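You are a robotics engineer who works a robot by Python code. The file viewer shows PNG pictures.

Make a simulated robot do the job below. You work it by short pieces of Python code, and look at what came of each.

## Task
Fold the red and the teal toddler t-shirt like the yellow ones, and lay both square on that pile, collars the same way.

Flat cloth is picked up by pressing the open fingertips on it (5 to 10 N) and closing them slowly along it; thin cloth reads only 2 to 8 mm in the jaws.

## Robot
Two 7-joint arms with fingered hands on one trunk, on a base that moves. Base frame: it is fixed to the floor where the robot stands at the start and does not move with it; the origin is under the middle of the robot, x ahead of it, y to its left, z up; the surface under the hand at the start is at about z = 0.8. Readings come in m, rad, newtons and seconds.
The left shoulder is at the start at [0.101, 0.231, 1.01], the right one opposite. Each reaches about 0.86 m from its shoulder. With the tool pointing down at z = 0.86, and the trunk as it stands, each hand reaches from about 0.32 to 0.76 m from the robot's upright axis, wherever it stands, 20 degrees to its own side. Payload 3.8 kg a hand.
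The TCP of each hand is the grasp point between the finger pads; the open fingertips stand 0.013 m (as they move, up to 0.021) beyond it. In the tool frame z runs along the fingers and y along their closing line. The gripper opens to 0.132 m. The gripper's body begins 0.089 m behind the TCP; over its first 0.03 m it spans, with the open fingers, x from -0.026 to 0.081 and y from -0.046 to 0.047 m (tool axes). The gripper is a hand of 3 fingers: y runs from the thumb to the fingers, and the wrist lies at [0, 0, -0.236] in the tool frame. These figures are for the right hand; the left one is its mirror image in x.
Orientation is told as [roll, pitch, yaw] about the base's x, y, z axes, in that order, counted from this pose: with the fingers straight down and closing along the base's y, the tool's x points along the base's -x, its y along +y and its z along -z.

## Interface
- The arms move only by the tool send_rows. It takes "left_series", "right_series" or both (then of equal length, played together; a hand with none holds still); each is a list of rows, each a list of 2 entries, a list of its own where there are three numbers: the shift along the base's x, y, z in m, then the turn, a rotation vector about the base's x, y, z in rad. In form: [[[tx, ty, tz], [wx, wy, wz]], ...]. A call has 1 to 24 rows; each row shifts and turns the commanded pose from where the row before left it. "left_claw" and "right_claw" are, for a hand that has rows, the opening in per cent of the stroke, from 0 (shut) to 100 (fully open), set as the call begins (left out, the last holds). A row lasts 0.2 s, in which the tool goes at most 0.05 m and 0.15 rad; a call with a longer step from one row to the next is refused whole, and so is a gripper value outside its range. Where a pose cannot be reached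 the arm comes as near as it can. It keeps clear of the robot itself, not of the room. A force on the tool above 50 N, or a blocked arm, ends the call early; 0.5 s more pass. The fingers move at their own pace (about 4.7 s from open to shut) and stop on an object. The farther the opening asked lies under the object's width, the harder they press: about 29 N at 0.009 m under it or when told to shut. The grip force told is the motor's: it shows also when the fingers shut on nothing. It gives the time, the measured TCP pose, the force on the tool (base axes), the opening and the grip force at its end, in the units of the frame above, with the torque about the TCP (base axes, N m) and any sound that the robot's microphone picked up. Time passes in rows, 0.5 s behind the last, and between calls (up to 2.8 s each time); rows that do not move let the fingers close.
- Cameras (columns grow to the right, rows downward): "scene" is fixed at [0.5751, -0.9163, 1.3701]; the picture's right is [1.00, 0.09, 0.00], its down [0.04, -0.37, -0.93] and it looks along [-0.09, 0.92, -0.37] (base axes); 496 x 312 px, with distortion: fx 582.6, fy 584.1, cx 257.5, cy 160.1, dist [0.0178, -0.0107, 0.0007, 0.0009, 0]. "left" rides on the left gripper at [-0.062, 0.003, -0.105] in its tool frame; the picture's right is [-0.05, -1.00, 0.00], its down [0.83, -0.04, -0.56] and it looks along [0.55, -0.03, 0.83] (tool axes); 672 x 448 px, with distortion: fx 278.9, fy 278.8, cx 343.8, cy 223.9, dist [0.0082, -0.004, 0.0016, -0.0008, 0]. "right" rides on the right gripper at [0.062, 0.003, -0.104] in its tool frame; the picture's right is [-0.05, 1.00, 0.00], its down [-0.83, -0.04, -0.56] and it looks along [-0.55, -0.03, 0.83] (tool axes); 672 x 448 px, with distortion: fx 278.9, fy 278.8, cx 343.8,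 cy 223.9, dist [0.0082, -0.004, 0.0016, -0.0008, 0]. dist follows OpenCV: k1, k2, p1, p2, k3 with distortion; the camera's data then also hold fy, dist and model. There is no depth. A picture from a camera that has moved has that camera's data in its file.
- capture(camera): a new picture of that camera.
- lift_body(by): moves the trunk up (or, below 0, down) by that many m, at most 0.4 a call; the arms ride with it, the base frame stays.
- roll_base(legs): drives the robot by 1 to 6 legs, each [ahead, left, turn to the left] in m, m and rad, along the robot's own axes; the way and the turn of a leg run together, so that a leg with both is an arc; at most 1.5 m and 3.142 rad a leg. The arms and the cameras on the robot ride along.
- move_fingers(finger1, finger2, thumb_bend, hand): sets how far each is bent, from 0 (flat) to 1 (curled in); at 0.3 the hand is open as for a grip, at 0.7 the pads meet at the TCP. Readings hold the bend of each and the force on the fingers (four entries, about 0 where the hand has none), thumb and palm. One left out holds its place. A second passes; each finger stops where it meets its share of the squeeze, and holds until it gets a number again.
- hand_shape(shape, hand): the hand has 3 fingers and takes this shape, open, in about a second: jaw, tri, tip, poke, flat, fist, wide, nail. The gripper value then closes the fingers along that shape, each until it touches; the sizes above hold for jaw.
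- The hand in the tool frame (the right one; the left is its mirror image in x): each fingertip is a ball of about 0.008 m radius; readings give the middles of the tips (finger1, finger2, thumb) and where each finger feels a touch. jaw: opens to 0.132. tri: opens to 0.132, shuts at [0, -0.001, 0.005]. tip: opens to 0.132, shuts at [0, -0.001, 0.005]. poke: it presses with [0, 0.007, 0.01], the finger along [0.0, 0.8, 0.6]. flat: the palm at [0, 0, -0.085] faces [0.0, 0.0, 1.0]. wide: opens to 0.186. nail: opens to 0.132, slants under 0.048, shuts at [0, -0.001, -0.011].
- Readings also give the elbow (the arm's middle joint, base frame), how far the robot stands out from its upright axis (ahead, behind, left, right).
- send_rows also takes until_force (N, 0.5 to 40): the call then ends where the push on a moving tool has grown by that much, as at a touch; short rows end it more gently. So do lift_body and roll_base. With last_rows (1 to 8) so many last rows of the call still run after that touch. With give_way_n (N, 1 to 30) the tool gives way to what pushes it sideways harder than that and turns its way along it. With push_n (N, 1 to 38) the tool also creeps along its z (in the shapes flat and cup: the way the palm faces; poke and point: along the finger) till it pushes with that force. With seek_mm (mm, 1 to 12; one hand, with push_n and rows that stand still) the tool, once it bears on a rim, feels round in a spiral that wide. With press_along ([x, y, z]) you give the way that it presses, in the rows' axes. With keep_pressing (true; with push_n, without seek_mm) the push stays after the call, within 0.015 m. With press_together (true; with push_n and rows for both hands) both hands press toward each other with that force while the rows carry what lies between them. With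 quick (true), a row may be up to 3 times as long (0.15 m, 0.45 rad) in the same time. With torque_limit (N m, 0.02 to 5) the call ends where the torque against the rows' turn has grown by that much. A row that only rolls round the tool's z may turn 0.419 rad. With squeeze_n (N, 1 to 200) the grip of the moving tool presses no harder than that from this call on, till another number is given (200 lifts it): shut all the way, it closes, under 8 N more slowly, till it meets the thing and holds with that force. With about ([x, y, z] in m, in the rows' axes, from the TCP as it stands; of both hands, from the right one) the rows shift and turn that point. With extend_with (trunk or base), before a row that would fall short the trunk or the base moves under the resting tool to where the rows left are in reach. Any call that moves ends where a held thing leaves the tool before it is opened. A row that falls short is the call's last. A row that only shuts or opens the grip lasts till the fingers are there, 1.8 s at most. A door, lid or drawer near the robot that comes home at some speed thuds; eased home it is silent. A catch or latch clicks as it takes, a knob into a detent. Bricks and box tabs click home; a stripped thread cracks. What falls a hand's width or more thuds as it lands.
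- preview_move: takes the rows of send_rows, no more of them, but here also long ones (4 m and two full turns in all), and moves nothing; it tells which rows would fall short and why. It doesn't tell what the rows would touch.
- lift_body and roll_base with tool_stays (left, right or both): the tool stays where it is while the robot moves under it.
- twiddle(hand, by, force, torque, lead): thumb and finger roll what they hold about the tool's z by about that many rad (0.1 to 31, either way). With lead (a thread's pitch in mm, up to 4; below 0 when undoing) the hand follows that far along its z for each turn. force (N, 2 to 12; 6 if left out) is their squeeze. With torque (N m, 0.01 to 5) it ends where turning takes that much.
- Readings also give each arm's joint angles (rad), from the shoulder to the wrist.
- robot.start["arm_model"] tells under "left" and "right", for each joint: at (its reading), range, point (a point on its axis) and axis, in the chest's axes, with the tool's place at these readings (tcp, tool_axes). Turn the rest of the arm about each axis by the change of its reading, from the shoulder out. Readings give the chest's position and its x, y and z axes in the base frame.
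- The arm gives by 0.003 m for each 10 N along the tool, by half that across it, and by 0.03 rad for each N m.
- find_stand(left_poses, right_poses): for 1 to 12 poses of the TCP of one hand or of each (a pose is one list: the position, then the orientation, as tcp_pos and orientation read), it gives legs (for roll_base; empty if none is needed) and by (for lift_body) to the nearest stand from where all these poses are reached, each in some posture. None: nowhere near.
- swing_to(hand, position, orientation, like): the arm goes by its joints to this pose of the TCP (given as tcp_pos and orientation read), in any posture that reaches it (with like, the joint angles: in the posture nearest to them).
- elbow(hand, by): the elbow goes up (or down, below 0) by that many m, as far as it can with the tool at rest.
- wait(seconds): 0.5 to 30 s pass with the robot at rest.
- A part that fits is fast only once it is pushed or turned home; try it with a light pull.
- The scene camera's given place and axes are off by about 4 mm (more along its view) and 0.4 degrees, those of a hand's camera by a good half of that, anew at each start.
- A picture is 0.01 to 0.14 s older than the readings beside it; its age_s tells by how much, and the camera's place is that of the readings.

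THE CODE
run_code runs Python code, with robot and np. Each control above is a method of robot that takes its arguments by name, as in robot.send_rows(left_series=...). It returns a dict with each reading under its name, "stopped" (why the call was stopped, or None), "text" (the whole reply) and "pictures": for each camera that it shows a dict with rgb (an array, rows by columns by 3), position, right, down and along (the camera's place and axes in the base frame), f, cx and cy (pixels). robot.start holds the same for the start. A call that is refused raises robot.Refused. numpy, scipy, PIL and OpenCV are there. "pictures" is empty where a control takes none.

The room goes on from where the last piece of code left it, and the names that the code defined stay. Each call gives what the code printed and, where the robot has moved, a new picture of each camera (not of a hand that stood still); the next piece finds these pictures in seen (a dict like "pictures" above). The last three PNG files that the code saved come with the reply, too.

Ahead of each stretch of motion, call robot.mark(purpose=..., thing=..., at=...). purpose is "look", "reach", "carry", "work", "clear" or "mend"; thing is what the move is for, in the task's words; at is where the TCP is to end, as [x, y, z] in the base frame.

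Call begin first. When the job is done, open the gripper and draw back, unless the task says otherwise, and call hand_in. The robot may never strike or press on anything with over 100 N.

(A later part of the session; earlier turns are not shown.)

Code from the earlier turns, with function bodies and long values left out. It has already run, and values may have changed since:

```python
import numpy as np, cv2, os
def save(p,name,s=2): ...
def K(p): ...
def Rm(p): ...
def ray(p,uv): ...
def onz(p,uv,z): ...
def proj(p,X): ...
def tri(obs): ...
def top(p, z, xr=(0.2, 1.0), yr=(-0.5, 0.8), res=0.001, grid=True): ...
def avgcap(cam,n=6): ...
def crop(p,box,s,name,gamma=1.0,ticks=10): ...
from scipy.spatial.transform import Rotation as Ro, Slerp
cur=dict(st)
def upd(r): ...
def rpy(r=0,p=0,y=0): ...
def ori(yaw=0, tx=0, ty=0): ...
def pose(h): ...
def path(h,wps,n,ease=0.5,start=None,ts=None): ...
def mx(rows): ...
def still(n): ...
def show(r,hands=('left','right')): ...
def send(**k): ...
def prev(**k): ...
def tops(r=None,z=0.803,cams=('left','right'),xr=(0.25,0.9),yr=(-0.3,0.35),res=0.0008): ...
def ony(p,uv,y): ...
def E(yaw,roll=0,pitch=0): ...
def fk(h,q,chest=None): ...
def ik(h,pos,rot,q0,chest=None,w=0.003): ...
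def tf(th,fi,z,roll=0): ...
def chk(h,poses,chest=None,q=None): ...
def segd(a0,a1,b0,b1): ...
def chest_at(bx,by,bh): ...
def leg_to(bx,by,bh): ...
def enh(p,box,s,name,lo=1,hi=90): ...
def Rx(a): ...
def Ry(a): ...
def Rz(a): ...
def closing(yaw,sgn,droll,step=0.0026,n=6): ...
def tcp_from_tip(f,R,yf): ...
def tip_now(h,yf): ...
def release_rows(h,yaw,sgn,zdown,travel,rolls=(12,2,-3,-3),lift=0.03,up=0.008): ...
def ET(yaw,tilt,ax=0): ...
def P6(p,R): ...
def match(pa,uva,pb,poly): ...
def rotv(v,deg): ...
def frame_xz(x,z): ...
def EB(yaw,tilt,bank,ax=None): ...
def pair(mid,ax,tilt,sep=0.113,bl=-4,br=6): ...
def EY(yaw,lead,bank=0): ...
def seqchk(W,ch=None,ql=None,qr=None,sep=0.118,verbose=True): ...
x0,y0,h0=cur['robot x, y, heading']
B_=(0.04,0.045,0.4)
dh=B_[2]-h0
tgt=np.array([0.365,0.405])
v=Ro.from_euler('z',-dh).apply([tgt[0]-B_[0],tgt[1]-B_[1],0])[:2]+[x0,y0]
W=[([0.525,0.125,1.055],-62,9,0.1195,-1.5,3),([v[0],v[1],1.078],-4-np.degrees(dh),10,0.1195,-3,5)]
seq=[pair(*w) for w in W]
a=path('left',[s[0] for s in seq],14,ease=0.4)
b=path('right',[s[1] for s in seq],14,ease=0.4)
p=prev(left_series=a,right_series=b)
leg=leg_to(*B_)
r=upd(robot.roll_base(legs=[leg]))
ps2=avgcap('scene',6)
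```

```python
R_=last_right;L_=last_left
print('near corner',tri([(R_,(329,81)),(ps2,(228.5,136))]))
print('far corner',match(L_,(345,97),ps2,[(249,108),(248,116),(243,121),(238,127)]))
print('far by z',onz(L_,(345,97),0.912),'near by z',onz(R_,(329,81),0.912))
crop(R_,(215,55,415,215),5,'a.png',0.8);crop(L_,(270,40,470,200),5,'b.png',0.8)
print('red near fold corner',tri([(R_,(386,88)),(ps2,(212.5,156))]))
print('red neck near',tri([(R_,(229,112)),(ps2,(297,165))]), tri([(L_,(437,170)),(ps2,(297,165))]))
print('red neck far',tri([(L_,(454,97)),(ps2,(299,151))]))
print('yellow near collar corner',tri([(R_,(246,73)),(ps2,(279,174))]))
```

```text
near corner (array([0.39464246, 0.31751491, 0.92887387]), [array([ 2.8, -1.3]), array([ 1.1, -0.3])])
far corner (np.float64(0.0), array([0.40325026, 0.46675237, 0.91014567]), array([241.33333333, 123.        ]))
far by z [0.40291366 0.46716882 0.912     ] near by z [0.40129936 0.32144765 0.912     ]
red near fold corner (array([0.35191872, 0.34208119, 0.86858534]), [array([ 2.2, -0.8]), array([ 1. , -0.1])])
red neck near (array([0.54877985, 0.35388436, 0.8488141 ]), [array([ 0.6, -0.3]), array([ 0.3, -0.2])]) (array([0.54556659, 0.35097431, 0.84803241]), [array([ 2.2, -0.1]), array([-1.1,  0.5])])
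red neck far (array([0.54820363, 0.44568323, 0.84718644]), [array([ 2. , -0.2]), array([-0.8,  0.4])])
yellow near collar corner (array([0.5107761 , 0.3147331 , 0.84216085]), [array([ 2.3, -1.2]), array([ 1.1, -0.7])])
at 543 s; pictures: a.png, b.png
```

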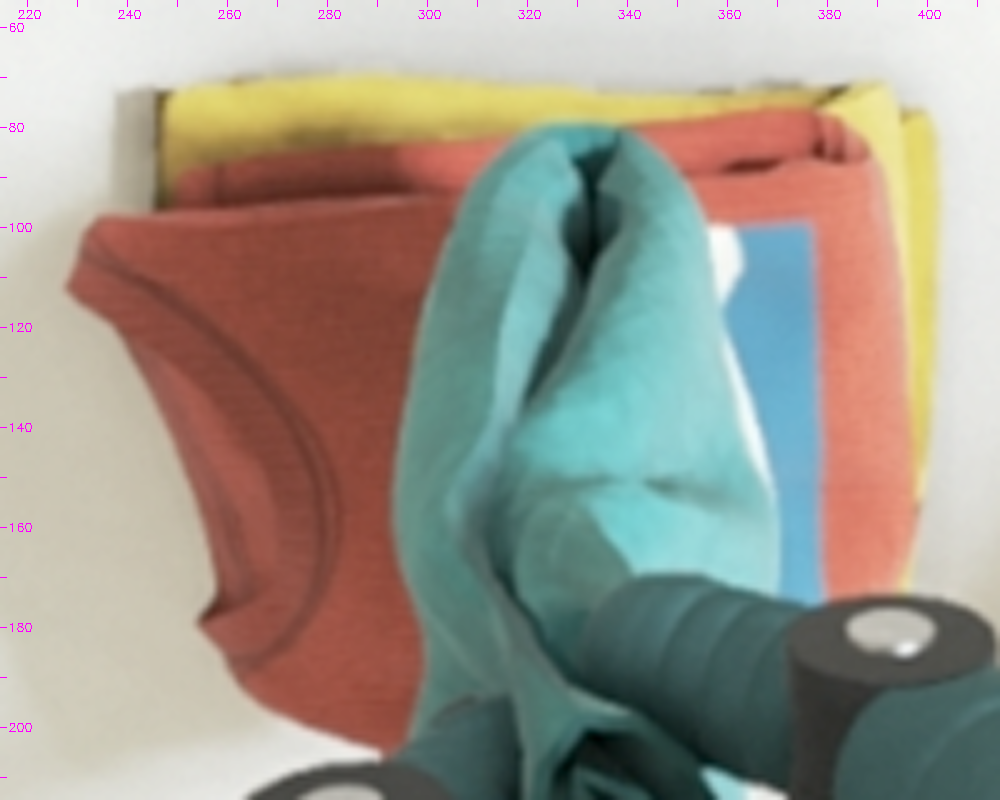

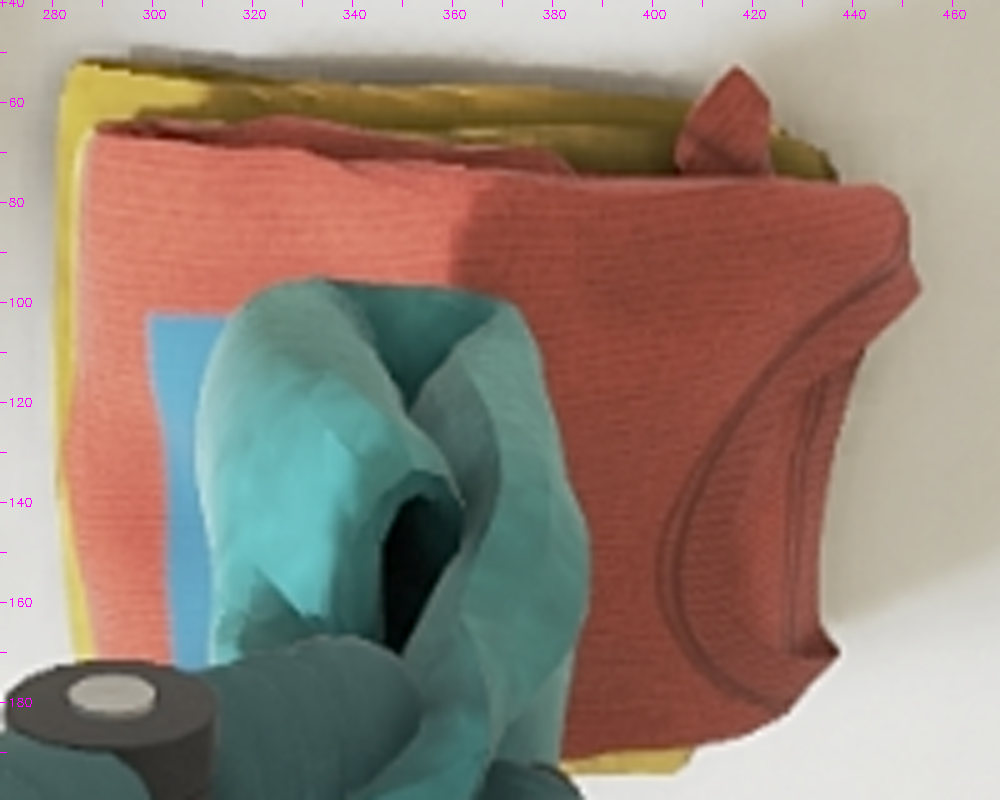

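```python
W=[([0.364,0.415,1.054],-4,-4,0.1195,-3,5)]
W2=[([0.39,0.413,1.025],-4,-8,-3,5),([0.44,0.409,0.995],-4,-14,-3,5),([0.485,0.405,0.945],-4,-18,-3,5),([0.507,0.402,0.895],-4,-20,-3,5),([0.55,0.399,0.885],-4,0,-3,5)]
seqchk([(w[0],w[1],w[2],w[4],w[5]) for w in W]+W2)
seq=[pair(*w) for w in W]
a=path('left',[s[0] for s in seq],8,ease=0.6);b=path('right',[s[1] for s in seq],8,ease=0.6)
print(mx(a),mx(b));p=prev(left_series=a,right_series=b)
if 'every row' in p['text']:
    robot.mark(purpose='carry',thing='teal t-shirt onto the pile',at=[0.511,0.462,0.895])
    r=send(left_series=a,right_series=b)
    print(r['left_fingertips'],r['right_fingertips'])
    R_=avgcap('right',4);L_=avgcap('left',4);ps2=avgcap('scene',6);crop(ps2,(160,40,340,220),6,'c.png',0.8)
    crop(R_,(150,30,450,230),3.3,'a.png',0.8);crop(L_,(240,20,540,220),3.3,'b.png',0.8)
```

```text
([0.364, 0.415, 1.054], -4, -4, -3, 5) L [ 2.75  1.44 -1.57  1.59 -0.98  2.    0.36] 0.0000 sw 0.48 | R [ 2.66  0.3  -1.05  1.05  1.93 -1.88 -1.19] 0.0000 sw 0.57 d 0.118
([0.39, 0.413, 1.025], -4, -8, -3, 5) L [ 2.68  1.35 -1.6   1.52 -1.    1.97  0.33] 0.0000 sw 0.49 | R [ 2.56  0.34 -1.05  1.08  1.93 -1.85 -1.24] 0.0000 sw 0.56 d 0.118
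([0.44, 0.409, 0.995], -4, -14, -3, 5) L [ 2.59  1.15 -1.64  1.29 -1.03  1.99  0.24] 0.0000 sw 0.53 | R [ 2.46  0.38 -1.05  0.99  1.93 -1.84 -1.39] 0.0000 sw 0.57 d 0.118
([0.485, 0.405, 0.945], -4, -18, -3, 5) L [ 2.48  0.98 -1.68  1.06 -1.07  1.97  0.15] 0.0000 sw 0.56 | R [ 2.35  0.4  -1.07  0.91  1.9  -1.82 -1.54] 0.0000 sw 0.58 d 0.118
([0.507, 0.402, 0.895], -4, -20, -3, 5) L [ 2.4   0.88 -1.7   0.95 -1.09  1.93  0.1 ] 0.0000 sw 0.58 | R [ 2.26  0.4  -1.09  0.9   1.88 -1.77 -1.62] 0.0000 sw 0.58 d 0.118
([0.55, 0.399, 0.885], -4, 0, -3, 5) L [ 2.39  1.03 -1.63  1.2  -1.18  1.58  0.2 ] 0.0000 sw 0.54 | R [ 2.31  0.45 -1.21  1.06  1.66 -1.68 -1.54] 0.0000 sw 0.56 d 0.118
(np.float64(0.0047), np.float64(0.04)) (np.float64(0.0047), np.float64(0.04))
every row is in reach
left fingertips at the last pose, as now bent (base frame): [[0.368, 0.486, 1.048], [0.364, 0.462, 1.05], [0.382, 0.473, 1.049]]
right fingertips at the last pose, as now bent (base frame): [[0.356, 0.344, 1.051], [0.358, 0.367, 1.053], [0.372, 0.354, 1.053]]
t 545.2 stopped None
left pos [0.3679, 0.4741, 1.0542] ori [3.9, 3.1, 86.0] F [0.2, 0.4, 0.2] w 0.0004 g 16.3 ff [0.0, 0.0, 0.0, 0.1, 0.0, 0.0]
right pos [0.3603, 0.3547, 1.0575] ori [4.0, -5.2, 86.3] F [-0.3, 0.3, -0.7] w 0.0 g 16.5 ff [0.0, 0.0, 0.0, 0.0, 0.0, 0.0]
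[[-0.0119, 0.0013, 0.005], [0.0117, 0.0034, 0.0056], [-0.0006, -0.0142, 0.0035]] [[0.0123, 0.0039, 0.0049], [-0.0116, 0.0033, 0.0039], [0.0002, -0.0124, 0.0031]]
at 546 s; pictures: scene, right, left, c.png, a.png, b.png
```

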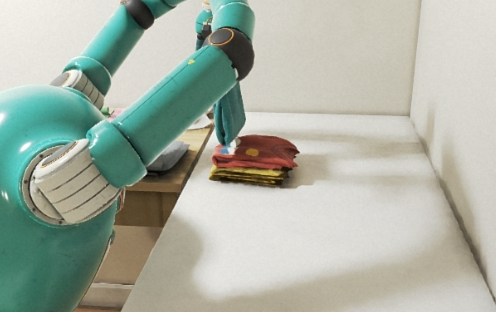

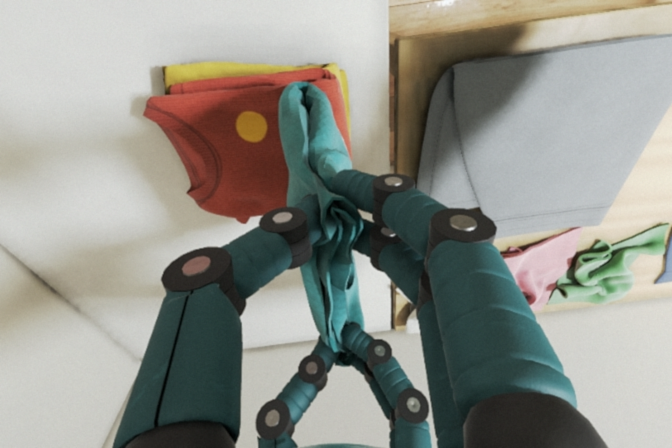

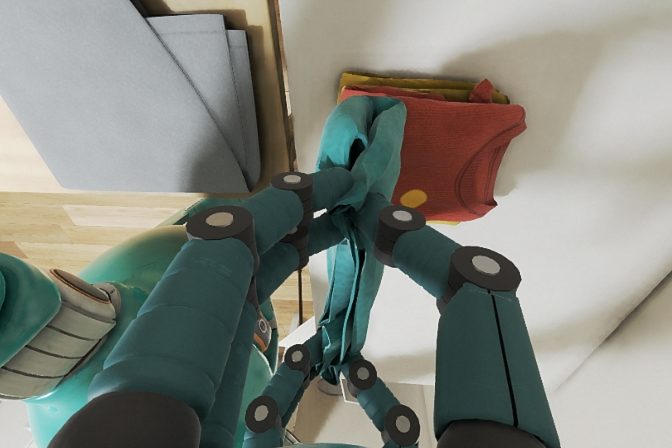

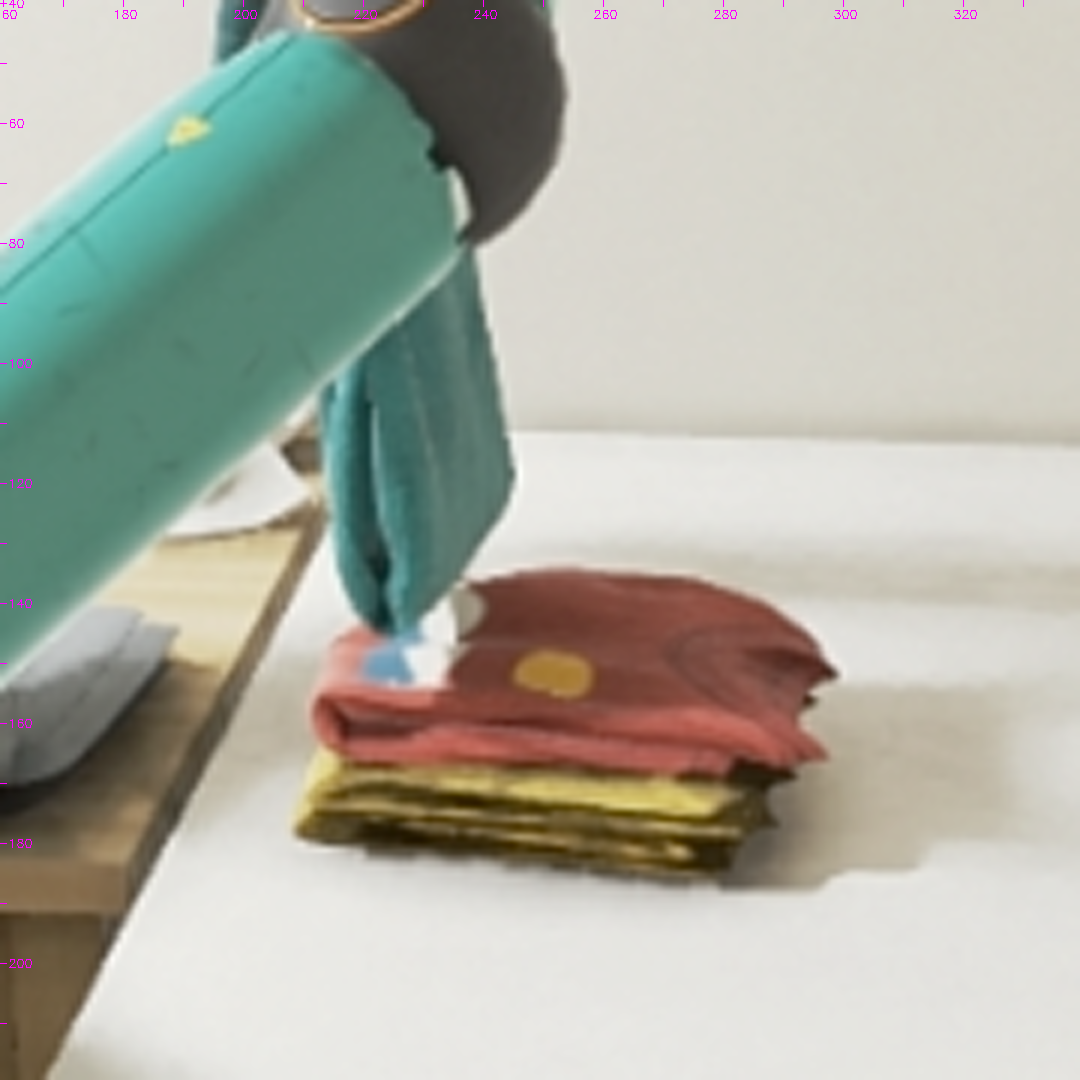

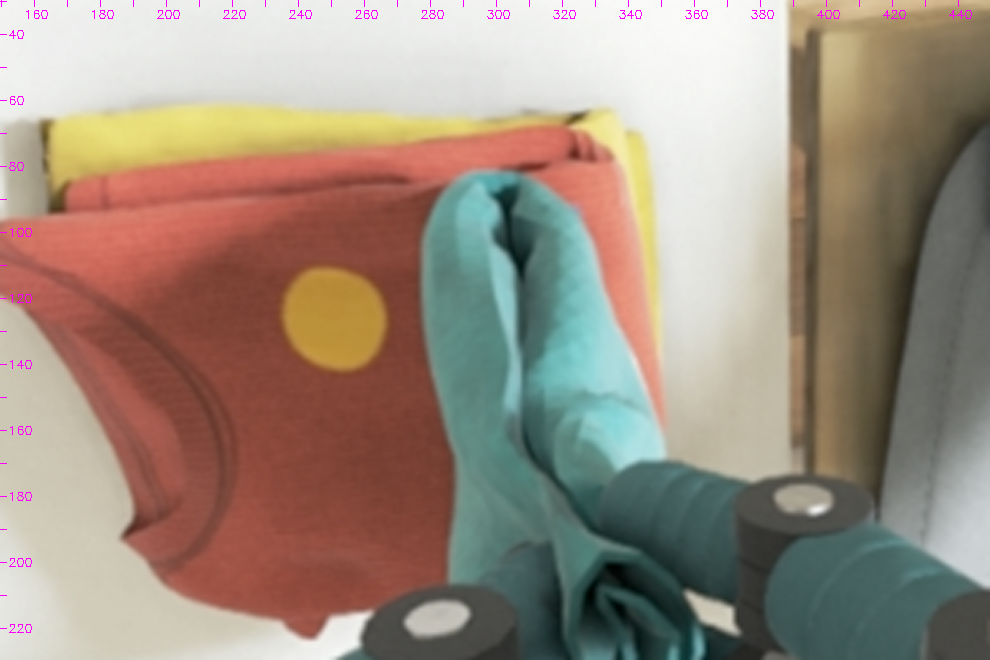

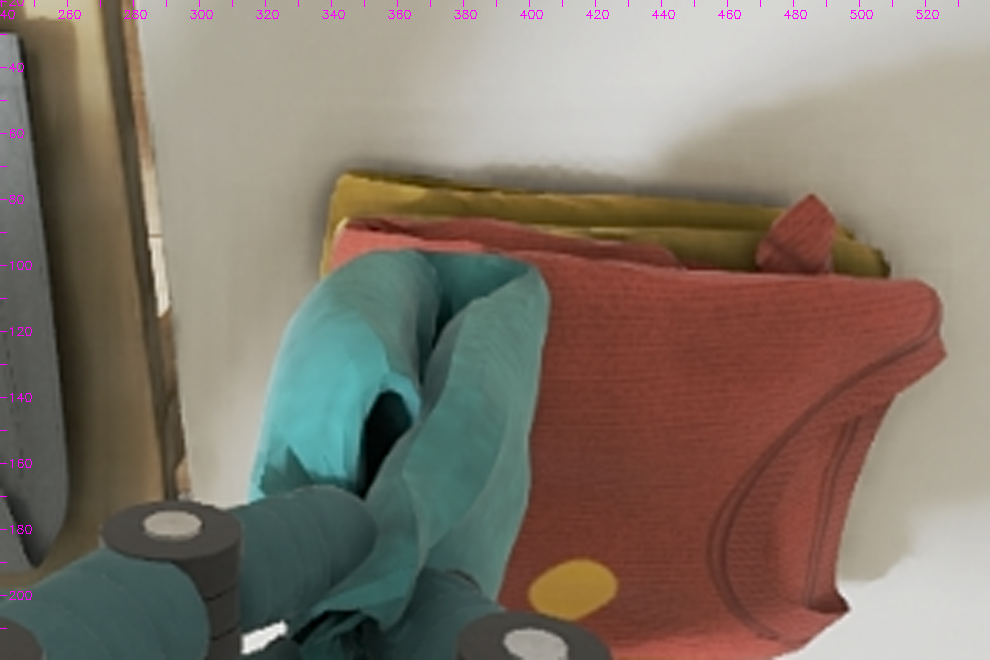

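```python
print('near corner',tri([(R_,(302,82)),(ps2,(224,145))]))
print('far corner',match(L_,(385,97),ps2,[(245,116),(243,123),(238,129),(232,138)]))
for z in (0.89,0.9): print(z,'far',onz(L_,(380,97),z).round(3),onz(L_,(402,101),z).round(3),'near',onz(R_,(302,82),z).round(3))
print('red far corner',onz(L_,(341,90),0.865).round(3),'yellow far corner',onz(L_,(343,86),0.84).round(3),onz(L_,(343,73),0.82).round(3))
print('red near corner',onz(R_,(335,78),0.865).round(3),'yellow near corner',onz(R_,(335,64),0.84).round(3))
```

```text
near corner (array([0.37989932, 0.33478309, 0.89961922]), [array([ 1.3, -0.5]), array([ 0.5, -0.1])])
far corner (np.float64(0.1), array([0.39462736, 0.48504184, 0.89068018]), array([238.8974359 , 127.92307692]))
0.89 far [0.39  0.485 0.89 ] [0.41  0.482 0.89 ] near [0.382 0.337 0.89 ]
0.9 far [0.39  0.487 0.9  ] [0.409 0.484 0.9  ] near [0.381 0.335 0.9  ]
red far corner [0.354 0.486 0.865] yellow far corner [0.354 0.485 0.84 ] [0.353 0.494 0.82 ]
red near corner [0.353 0.342 0.865] yellow near corner [0.35  0.335 0.84 ]
at 546 s; pictures: none, as the robot has not moved
```

```python
W=[([0.338,0.417,1.042],-4,-4,0.1195,-3,5),([0.338,0.417,1.027],-4,-6,0.1195,-3,5),([0.375,0.415,1.024],-4,-8,0.1195,-3,5),([0.425,0.411,1.009],-4,-12,0.1195,-3,5)]
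seqchk([(w[0],w[1],w[2],w[4],w[5]) for w in W])
seq=[pair(*w) for w in W]
ts=[0.3,0.5,0.74,1]
a=path('left',[s[0] for s in seq],18,ease=0.2,ts=ts);b=path('right',[s[1] for s in seq],18,ease=0.2,ts=ts)
print(mx(a),mx(b));p=prev(left_series=a,right_series=b)
if 'every row' in p['text']:
    r=send(left_series=a,right_series=b)
    print(r['left_fingertips'],r['right_fingertips'])
    R_=avgcap('right',4);L_=avgcap('left',4);ps2=avgcap('scene',6);crop(ps2,(160,40,340,220),6,'c.png',0.8)
    crop(R_,(180,30,480,260),3.3,'a.png',0.8);crop(L_,(200,20,500,250),3.3,'b.png',0.8)
```

```text
([0.338, 0.417, 1.042], -4, -4, -3, 5) L [ 2.71  1.53 -1.52  1.71 -0.97  2.    0.4 ] 0.0000 sw 0.45 | R [ 2.64  0.28 -1.04  1.13  1.93 -1.86 -1.11] 0.0000 sw 0.56 d 0.118
([0.338, 0.417, 1.027], -4, -6, -3, 5) L [ 2.69  1.52 -1.53  1.73 -0.97  1.98  0.4 ] 0.0000 sw 0.45 | R [ 2.6   0.29 -1.04  1.17  1.93 -1.83 -1.09] 0.0000 sw 0.55 d 0.118
([0.375, 0.415, 1.024], -4, -8, -3, 5) L [ 2.65  1.4  -1.55  1.58 -1.    1.99  0.36] 0.0000 sw 0.48 | R [ 2.56  0.33 -1.04  1.11  1.93 -1.84 -1.19] 0.0000 sw 0.56 d 0.118
([0.425, 0.411, 1.009], -4, -12, -3, 5) L [ 2.61  1.22 -1.61  1.36 -1.03  2.    0.27] 0.0000 sw 0.52 | R [ 2.49  0.36 -1.04  1.01  1.92 -1.85 -1.34] 0.0000 sw 0.57 d 0.118
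(np.float64(0.0122), np.float64(0.015)) (np.float64(0.0122), np.float64(0.015))
every row is in reach
left fingertips at the last pose, as now bent (base frame): [[0.429, 0.483, 1.004], [0.425, 0.459, 1.005], [0.443, 0.469, 1.002]]
right fingertips at the last pose, as now bent (base frame): [[0.415, 0.34, 1.006], [0.418, 0.364, 1.008], [0.432, 0.351, 1.006]]
t 549.7 stopped None
left pos [0.4296, 0.4709, 1.0087] ori [11.9, 2.7, 86.0] F [0.4, 0.5, 0.5] w 0.0004 g 16.3 ff [0.0, 0.0, 0.0, 0.0, 0.0, 0.0]
right pos [0.4209, 0.3515, 1.0113] ori [11.9, -4.7, 85.9] F [-0.7, 1.2, -0.7] w 0.0 g 15.9 ff [0.0, 0.0, 0.1, 0.1, 0.0, 0.1]
[[-0.0119, 0.0013, 0.005], [0.0117, 0.0034, 0.0056], [-0.0006, -0.0142, 0.0035]] [[0.0123, 0.0039, 0.0049], [-0.0116, 0.0033, 0.0039], [0.0002, -0.0124, 0.0031]]
at 550 s; pictures: scene, right, left, c.png, a.png, b.png
```

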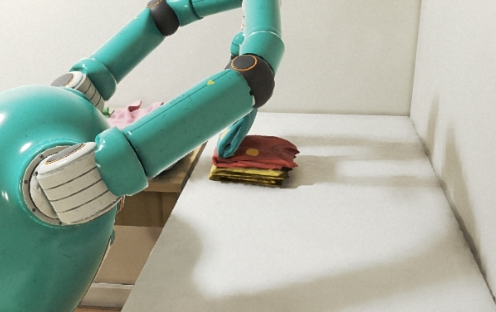

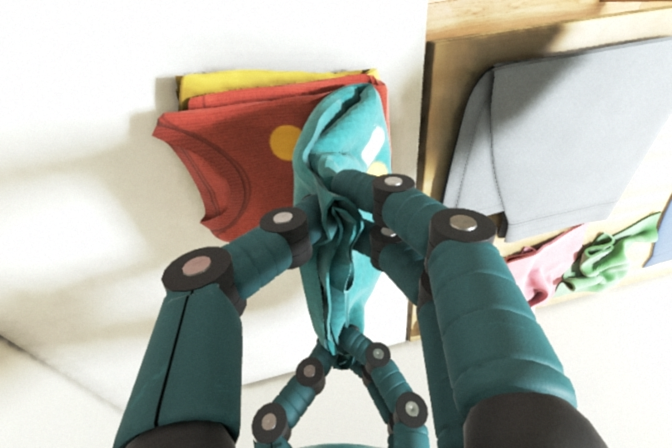

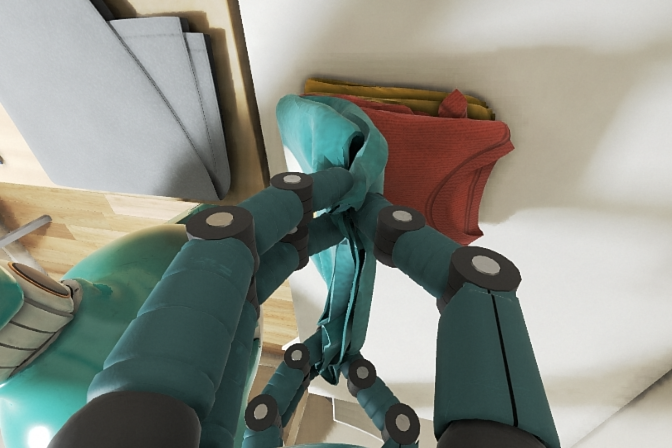

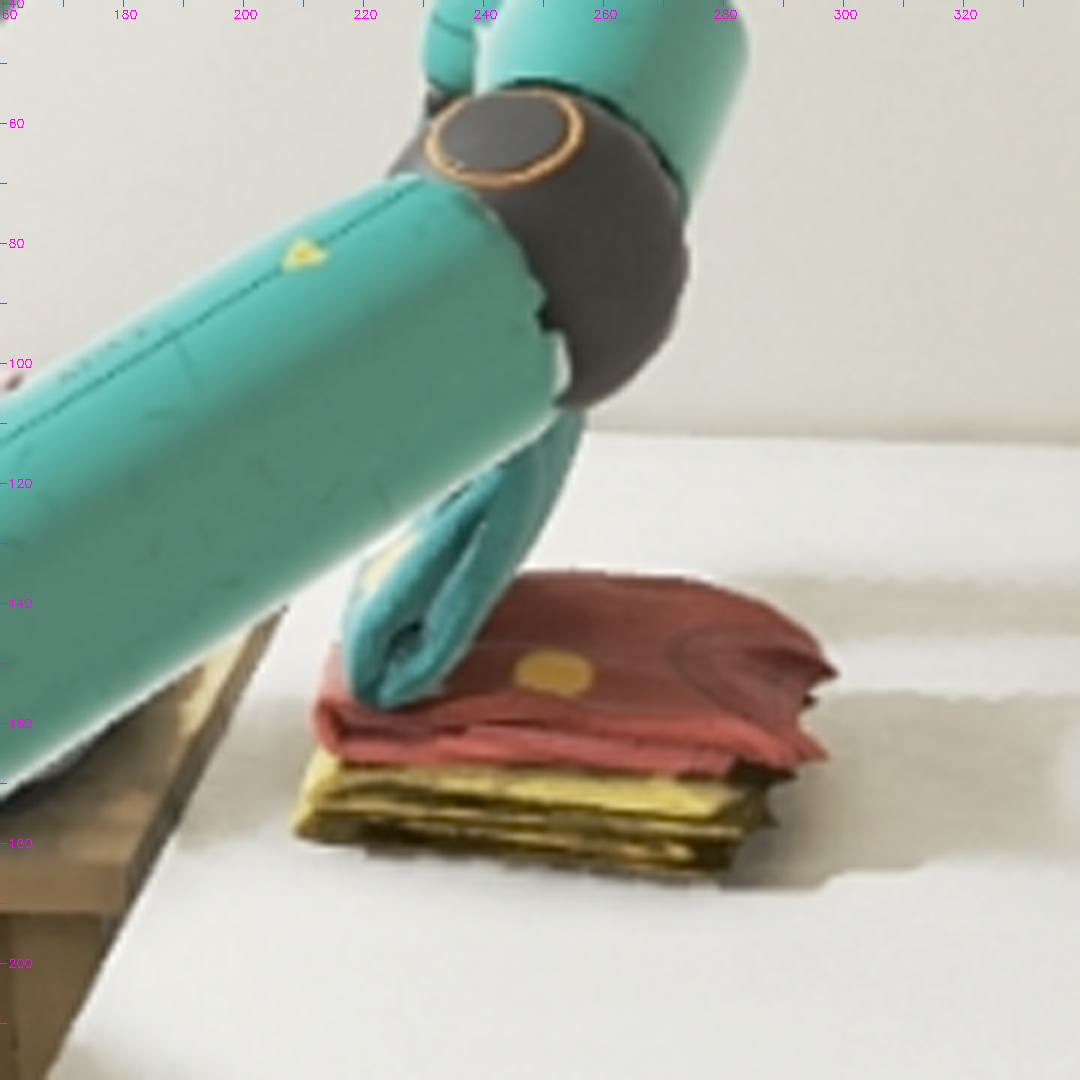

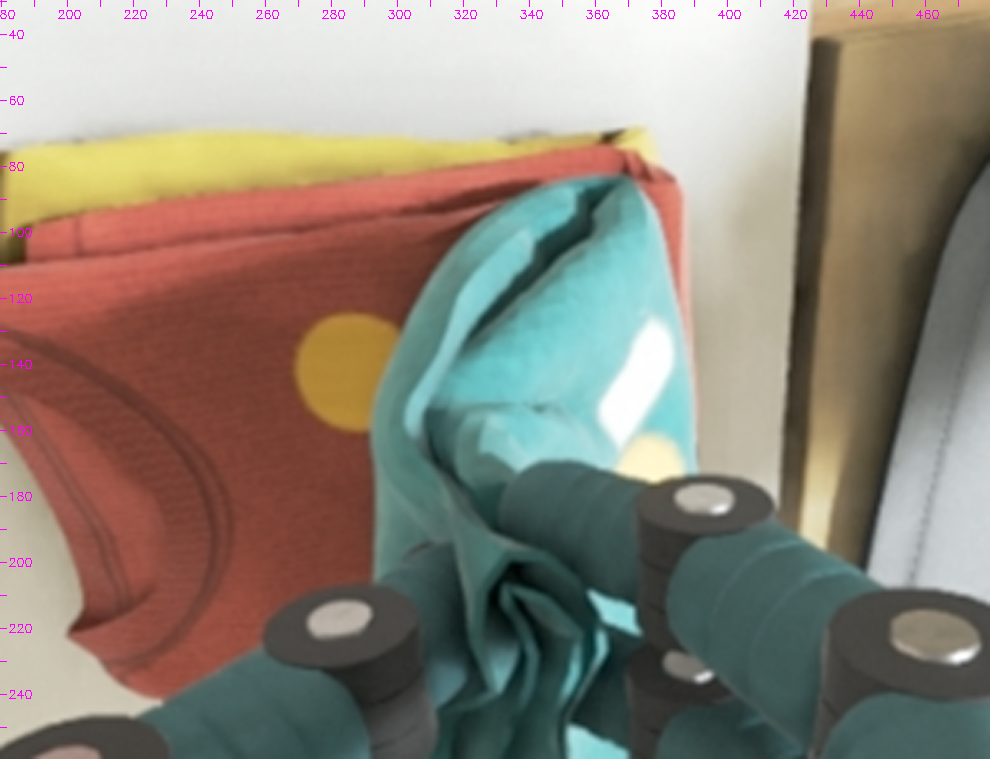

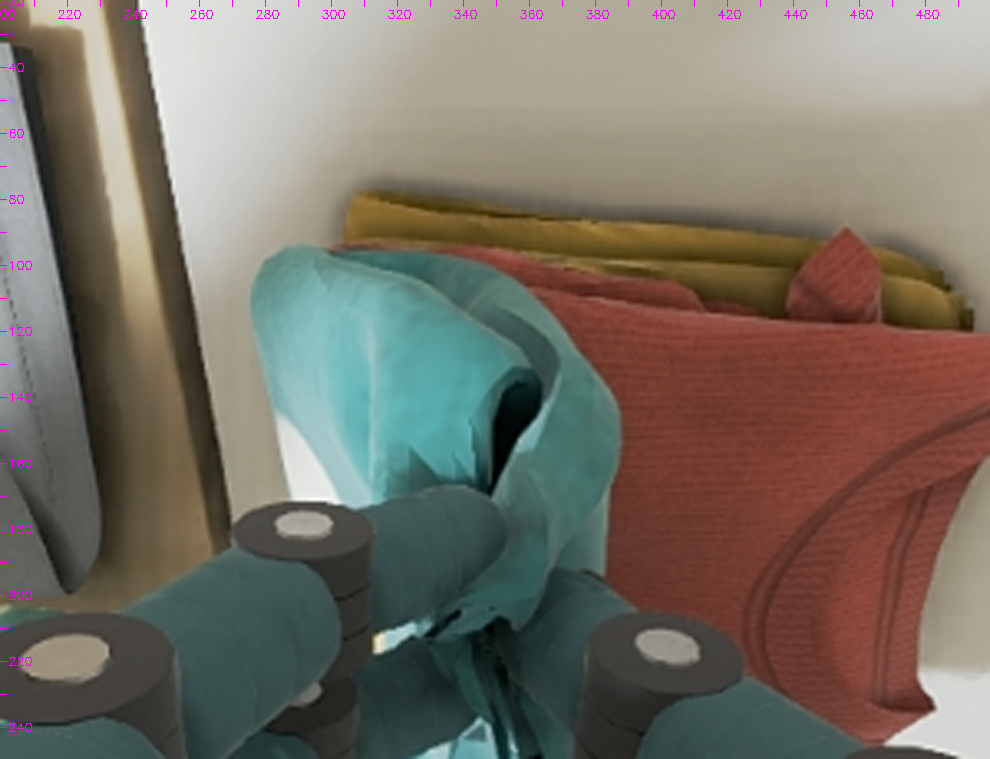

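```python
print('far',onz(L_,(276,108),0.885).round(3),onz(L_,(288,95),0.885).round(3),'near',tri([(R_,(372,85)),(ps2,(217.5,152))]), onz(R_,(390,165),0.885).round(3))
W=[([0.465,0.407,0.975],-4,-15,0.1195,-3,5),([0.495,0.403,0.933],-4,-18,0.1195,-3,5),([0.506,0.401,0.894],-4,-20,0.1195,-3,5)]
seqchk([(w[0],w[1],w[2],w[4],w[5]) for w in W])
seq=[pair(*w) for w in W]
a=path('left',[s[0] for s in seq],16,ease=0.35);b=path('right',[s[1] for s in seq],16,ease=0.35)
print(mx(a),mx(b));p=prev(left_series=a,right_series=b)
if 'every row' in p['text']:
    r=send(left_series=a,right_series=b)
    print(r['left_fingertips'],r['right_fingertips'])
    ps2=avgcap('scene',6);crop(ps2,(180,80,340,210),7,'c.png',0.8)
    tops(z=0.885,xr=(0.27,0.62),yr=(0.24,0.58),res=0.0004)
```

```text
far [0.349 0.483 0.885] [0.361 0.493 0.885] near (array([0.36520695, 0.33659093, 0.88018126]), [array([ 3.2, -0.5]), array([1.1, 0.3])]) [0.355 0.407 0.885]
([0.465, 0.407, 0.975], -4, -15, -3, 5) L [ 2.52  1.07 -1.62  1.18 -1.07  1.99  0.21] 0.0000 sw 0.55 | R [ 2.41  0.39 -1.05  0.95  1.89 -1.84 -1.46] 0.0000 sw 0.58 d 0.118
([0.495, 0.403, 0.933], -4, -18, -3, 5) L [ 2.44  0.94 -1.64  1.02 -1.1   1.97  0.14] 0.0000 sw 0.57 | R [ 2.32  0.4  -1.06  0.91  1.88 -1.81 -1.56] 0.0000 sw 0.58 d 0.118
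([0.506, 0.401, 0.894], -4, -20, -3, 5) L [ 2.38  0.88 -1.66  0.97 -1.12  1.94  0.11] 0.0000 sw 0.58 | R [ 2.25  0.4  -1.08  0.91  1.86 -1.77 -1.61] 0.0000 sw 0.58 d 0.118
(np.float64(0.0111), np.float64(0.011)) (np.float64(0.0111), np.float64(0.011))
every row is in reach
left fingertips at the last pose, as now bent (base frame): [[0.509, 0.472, 0.889], [0.505, 0.448, 0.891], [0.522, 0.459, 0.885]]
right fingertips at the last pose, as now bent (base frame): [[0.495, 0.33, 0.893], [0.498, 0.354, 0.895], [0.512, 0.341, 0.89]]
t 553.6 stopped None
left pos [0.5104, 0.4612, 0.8932] ori [20.1, 3.0, 86.1] F [0.5, 0.3, 0.9] w 0.0004 g 16.1 ff [0.0, 0.1, 0.1, 0.0, 0.0, 0.0]
right pos [0.5013, 0.3413, 0.8971] ori [20.1, -5.1, 85.8] F [-1.3, 2.0, -0.3] w 0.0 g 16.2 ff [0.0, 0.1, 0.1, 0.0, 0.1, 0.1]
[[-0.0119, 0.0013, 0.005], [0.0117, 0.0034, 0.0056], [-0.0006, -0.0142, 0.0035]] [[0.0123, 0.0039, 0.0049], [-0.0116, 0.0033, 0.0039], [0.0006, -0.0112, 0.0035]]
at 555 s; pictures: scene, right, left, c.png, top_left.png, top_right.png
```

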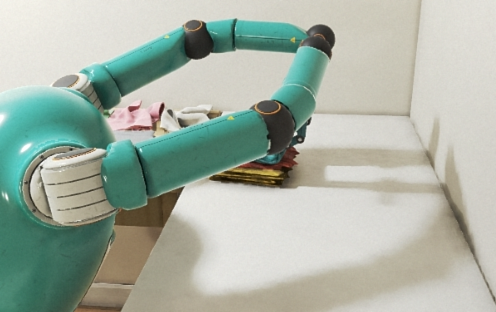

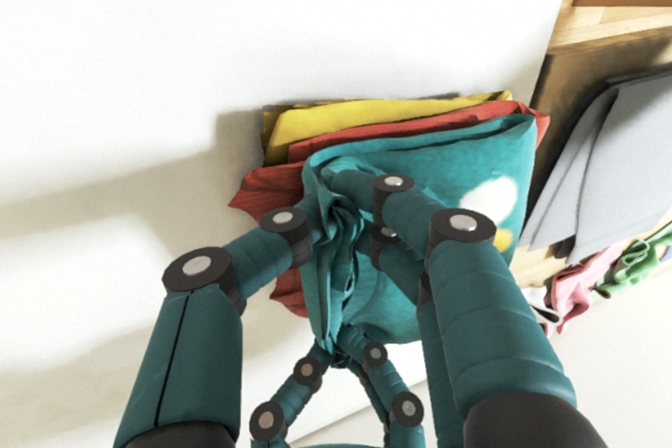

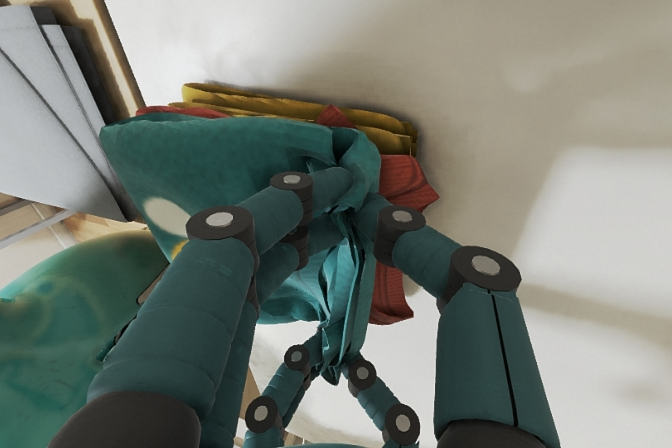

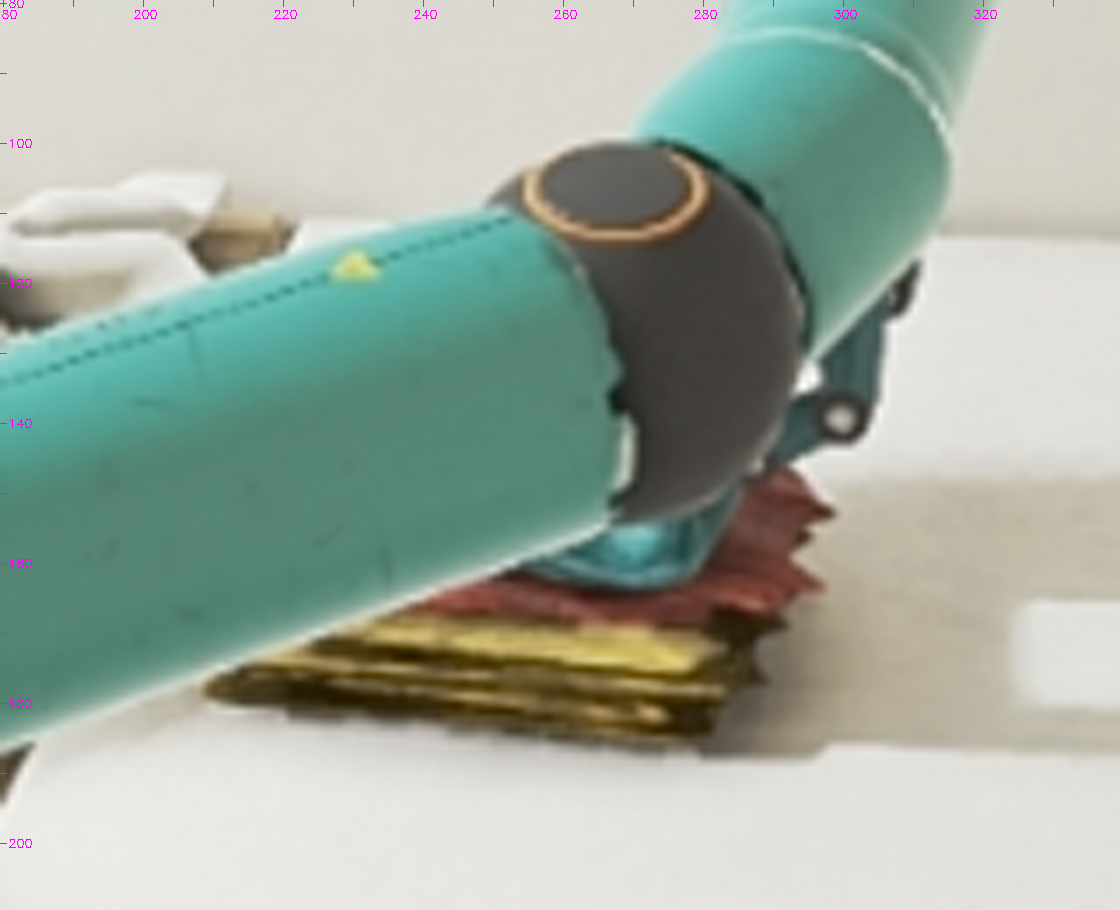

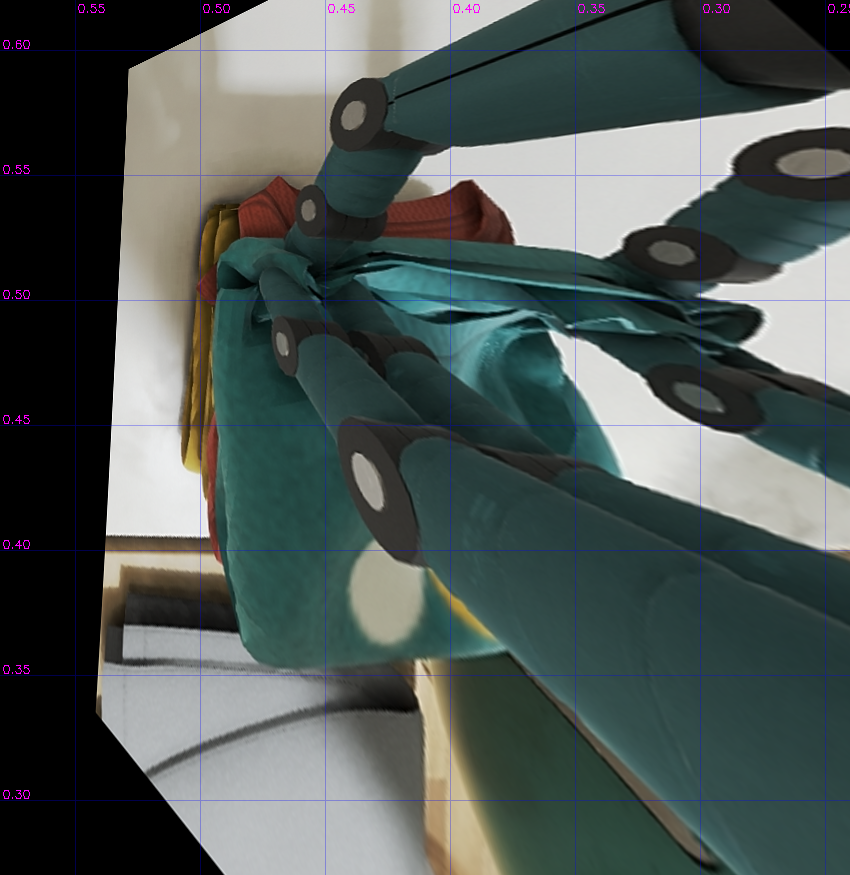

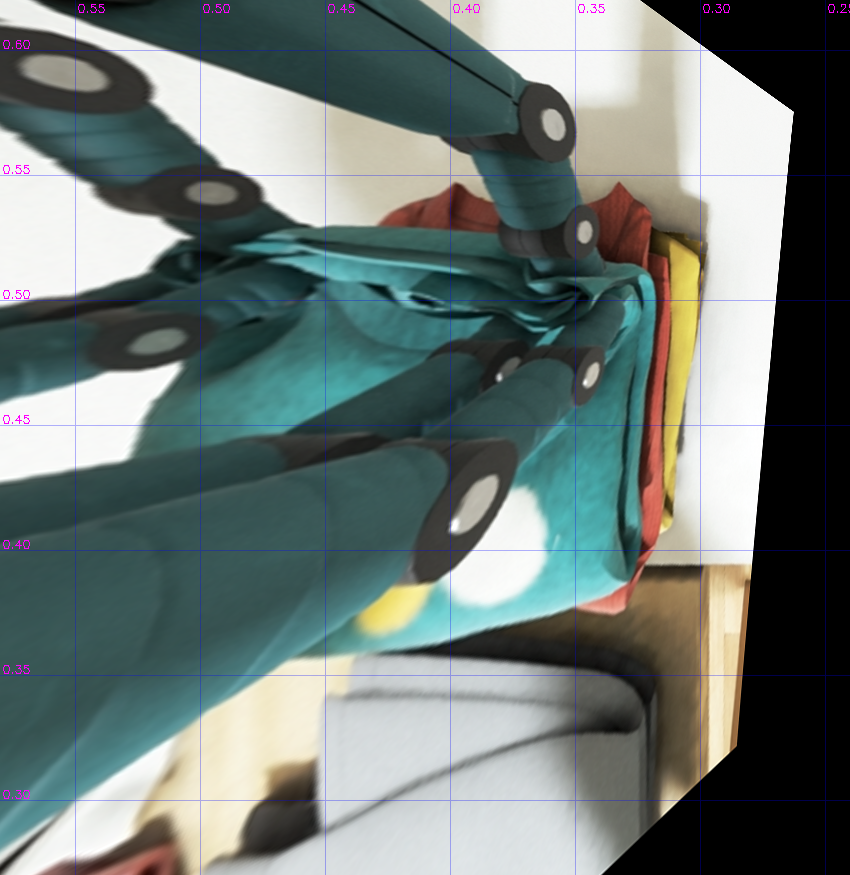

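```python
robot.mark(purpose='clear',thing='teal t-shirt on the pile',at=[0.525,0.46,0.902])
W=[([0.512,0.401,0.896],-4,-8,0.1195,-3,5),([0.520,0.400,0.901],-4,2,0.1195,-2,4)]
seq=[pair(*w) for w in W]
a=path('left',[s[0] for s in seq],10,ease=0.1,ts=[0.5,1]);b=path('right',[(s[1][0]-[0,0,0.004*(i+1)],s[1][1]) for i,s in enumerate(seq)],10,ease=0.1,ts=[0.5,1])
print(mx(a),mx(b));p=prev(left_series=a,right_series=b)
if 'every row' in p['text']:
    r=send(left_series=a,right_series=b,left_claw=34,right_claw=34,squeeze_n=200)
    print(r['left_fingertips'],r['right_fingertips'])
    R_=avgcap('right',4);L_=avgcap('left',4);ps2=avgcap('scene',6);crop(ps2,(180,80,340,210),7,'c.png',0.8)
    crop(R_,(200,80,500,400),3,'a.png',0.8);crop(L_,(180,80,480,400),3,'b.png',0.7)
```

```text
(np.float64(0.002), np.float64(0.045)) (np.float64(0.0017), np.float64(0.045))
every row is in reach
left fingertips at the last pose, as now bent (base frame): [[0.524, 0.471, 0.896], [0.521, 0.447, 0.897], [0.538, 0.458, 0.898]]
right fingertips at the last pose, as now bent (base frame): [[0.512, 0.329, 0.89], [0.514, 0.353, 0.892], [0.527, 0.34, 0.894]]
t 557.3 stopped None
left pos [0.5238, 0.4589, 0.9022] ori [-2.1, 2.3, 85.7] F [0.7, 0.9, 0.4] w 0.0454 g 0.1 ff [0.0, 0.0, 0.0, 0.0, 0.1, 0.0]
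right pos [0.5159, 0.3402, 0.8964] ori [-2.1, -4.0, 86.2] F [0.8, -0.5, 0.3] w 0.0288 g 0.7 ff [0.0, 0.0, 0.0, 0.0, 0.0, 0.1]
[[-0.0117, 0.0297, 0.0052], [0.012, 0.0311, 0.0056], [0.0008, -0.0319, 0.0036]] [[0.0111, 0.0196, 0.0051], [-0.0117, 0.0233, 0.0052], [0.0003, -0.0217, 0.0034]]
at 558 s; pictures: scene, right, left, c.png, a.png, b.png
```

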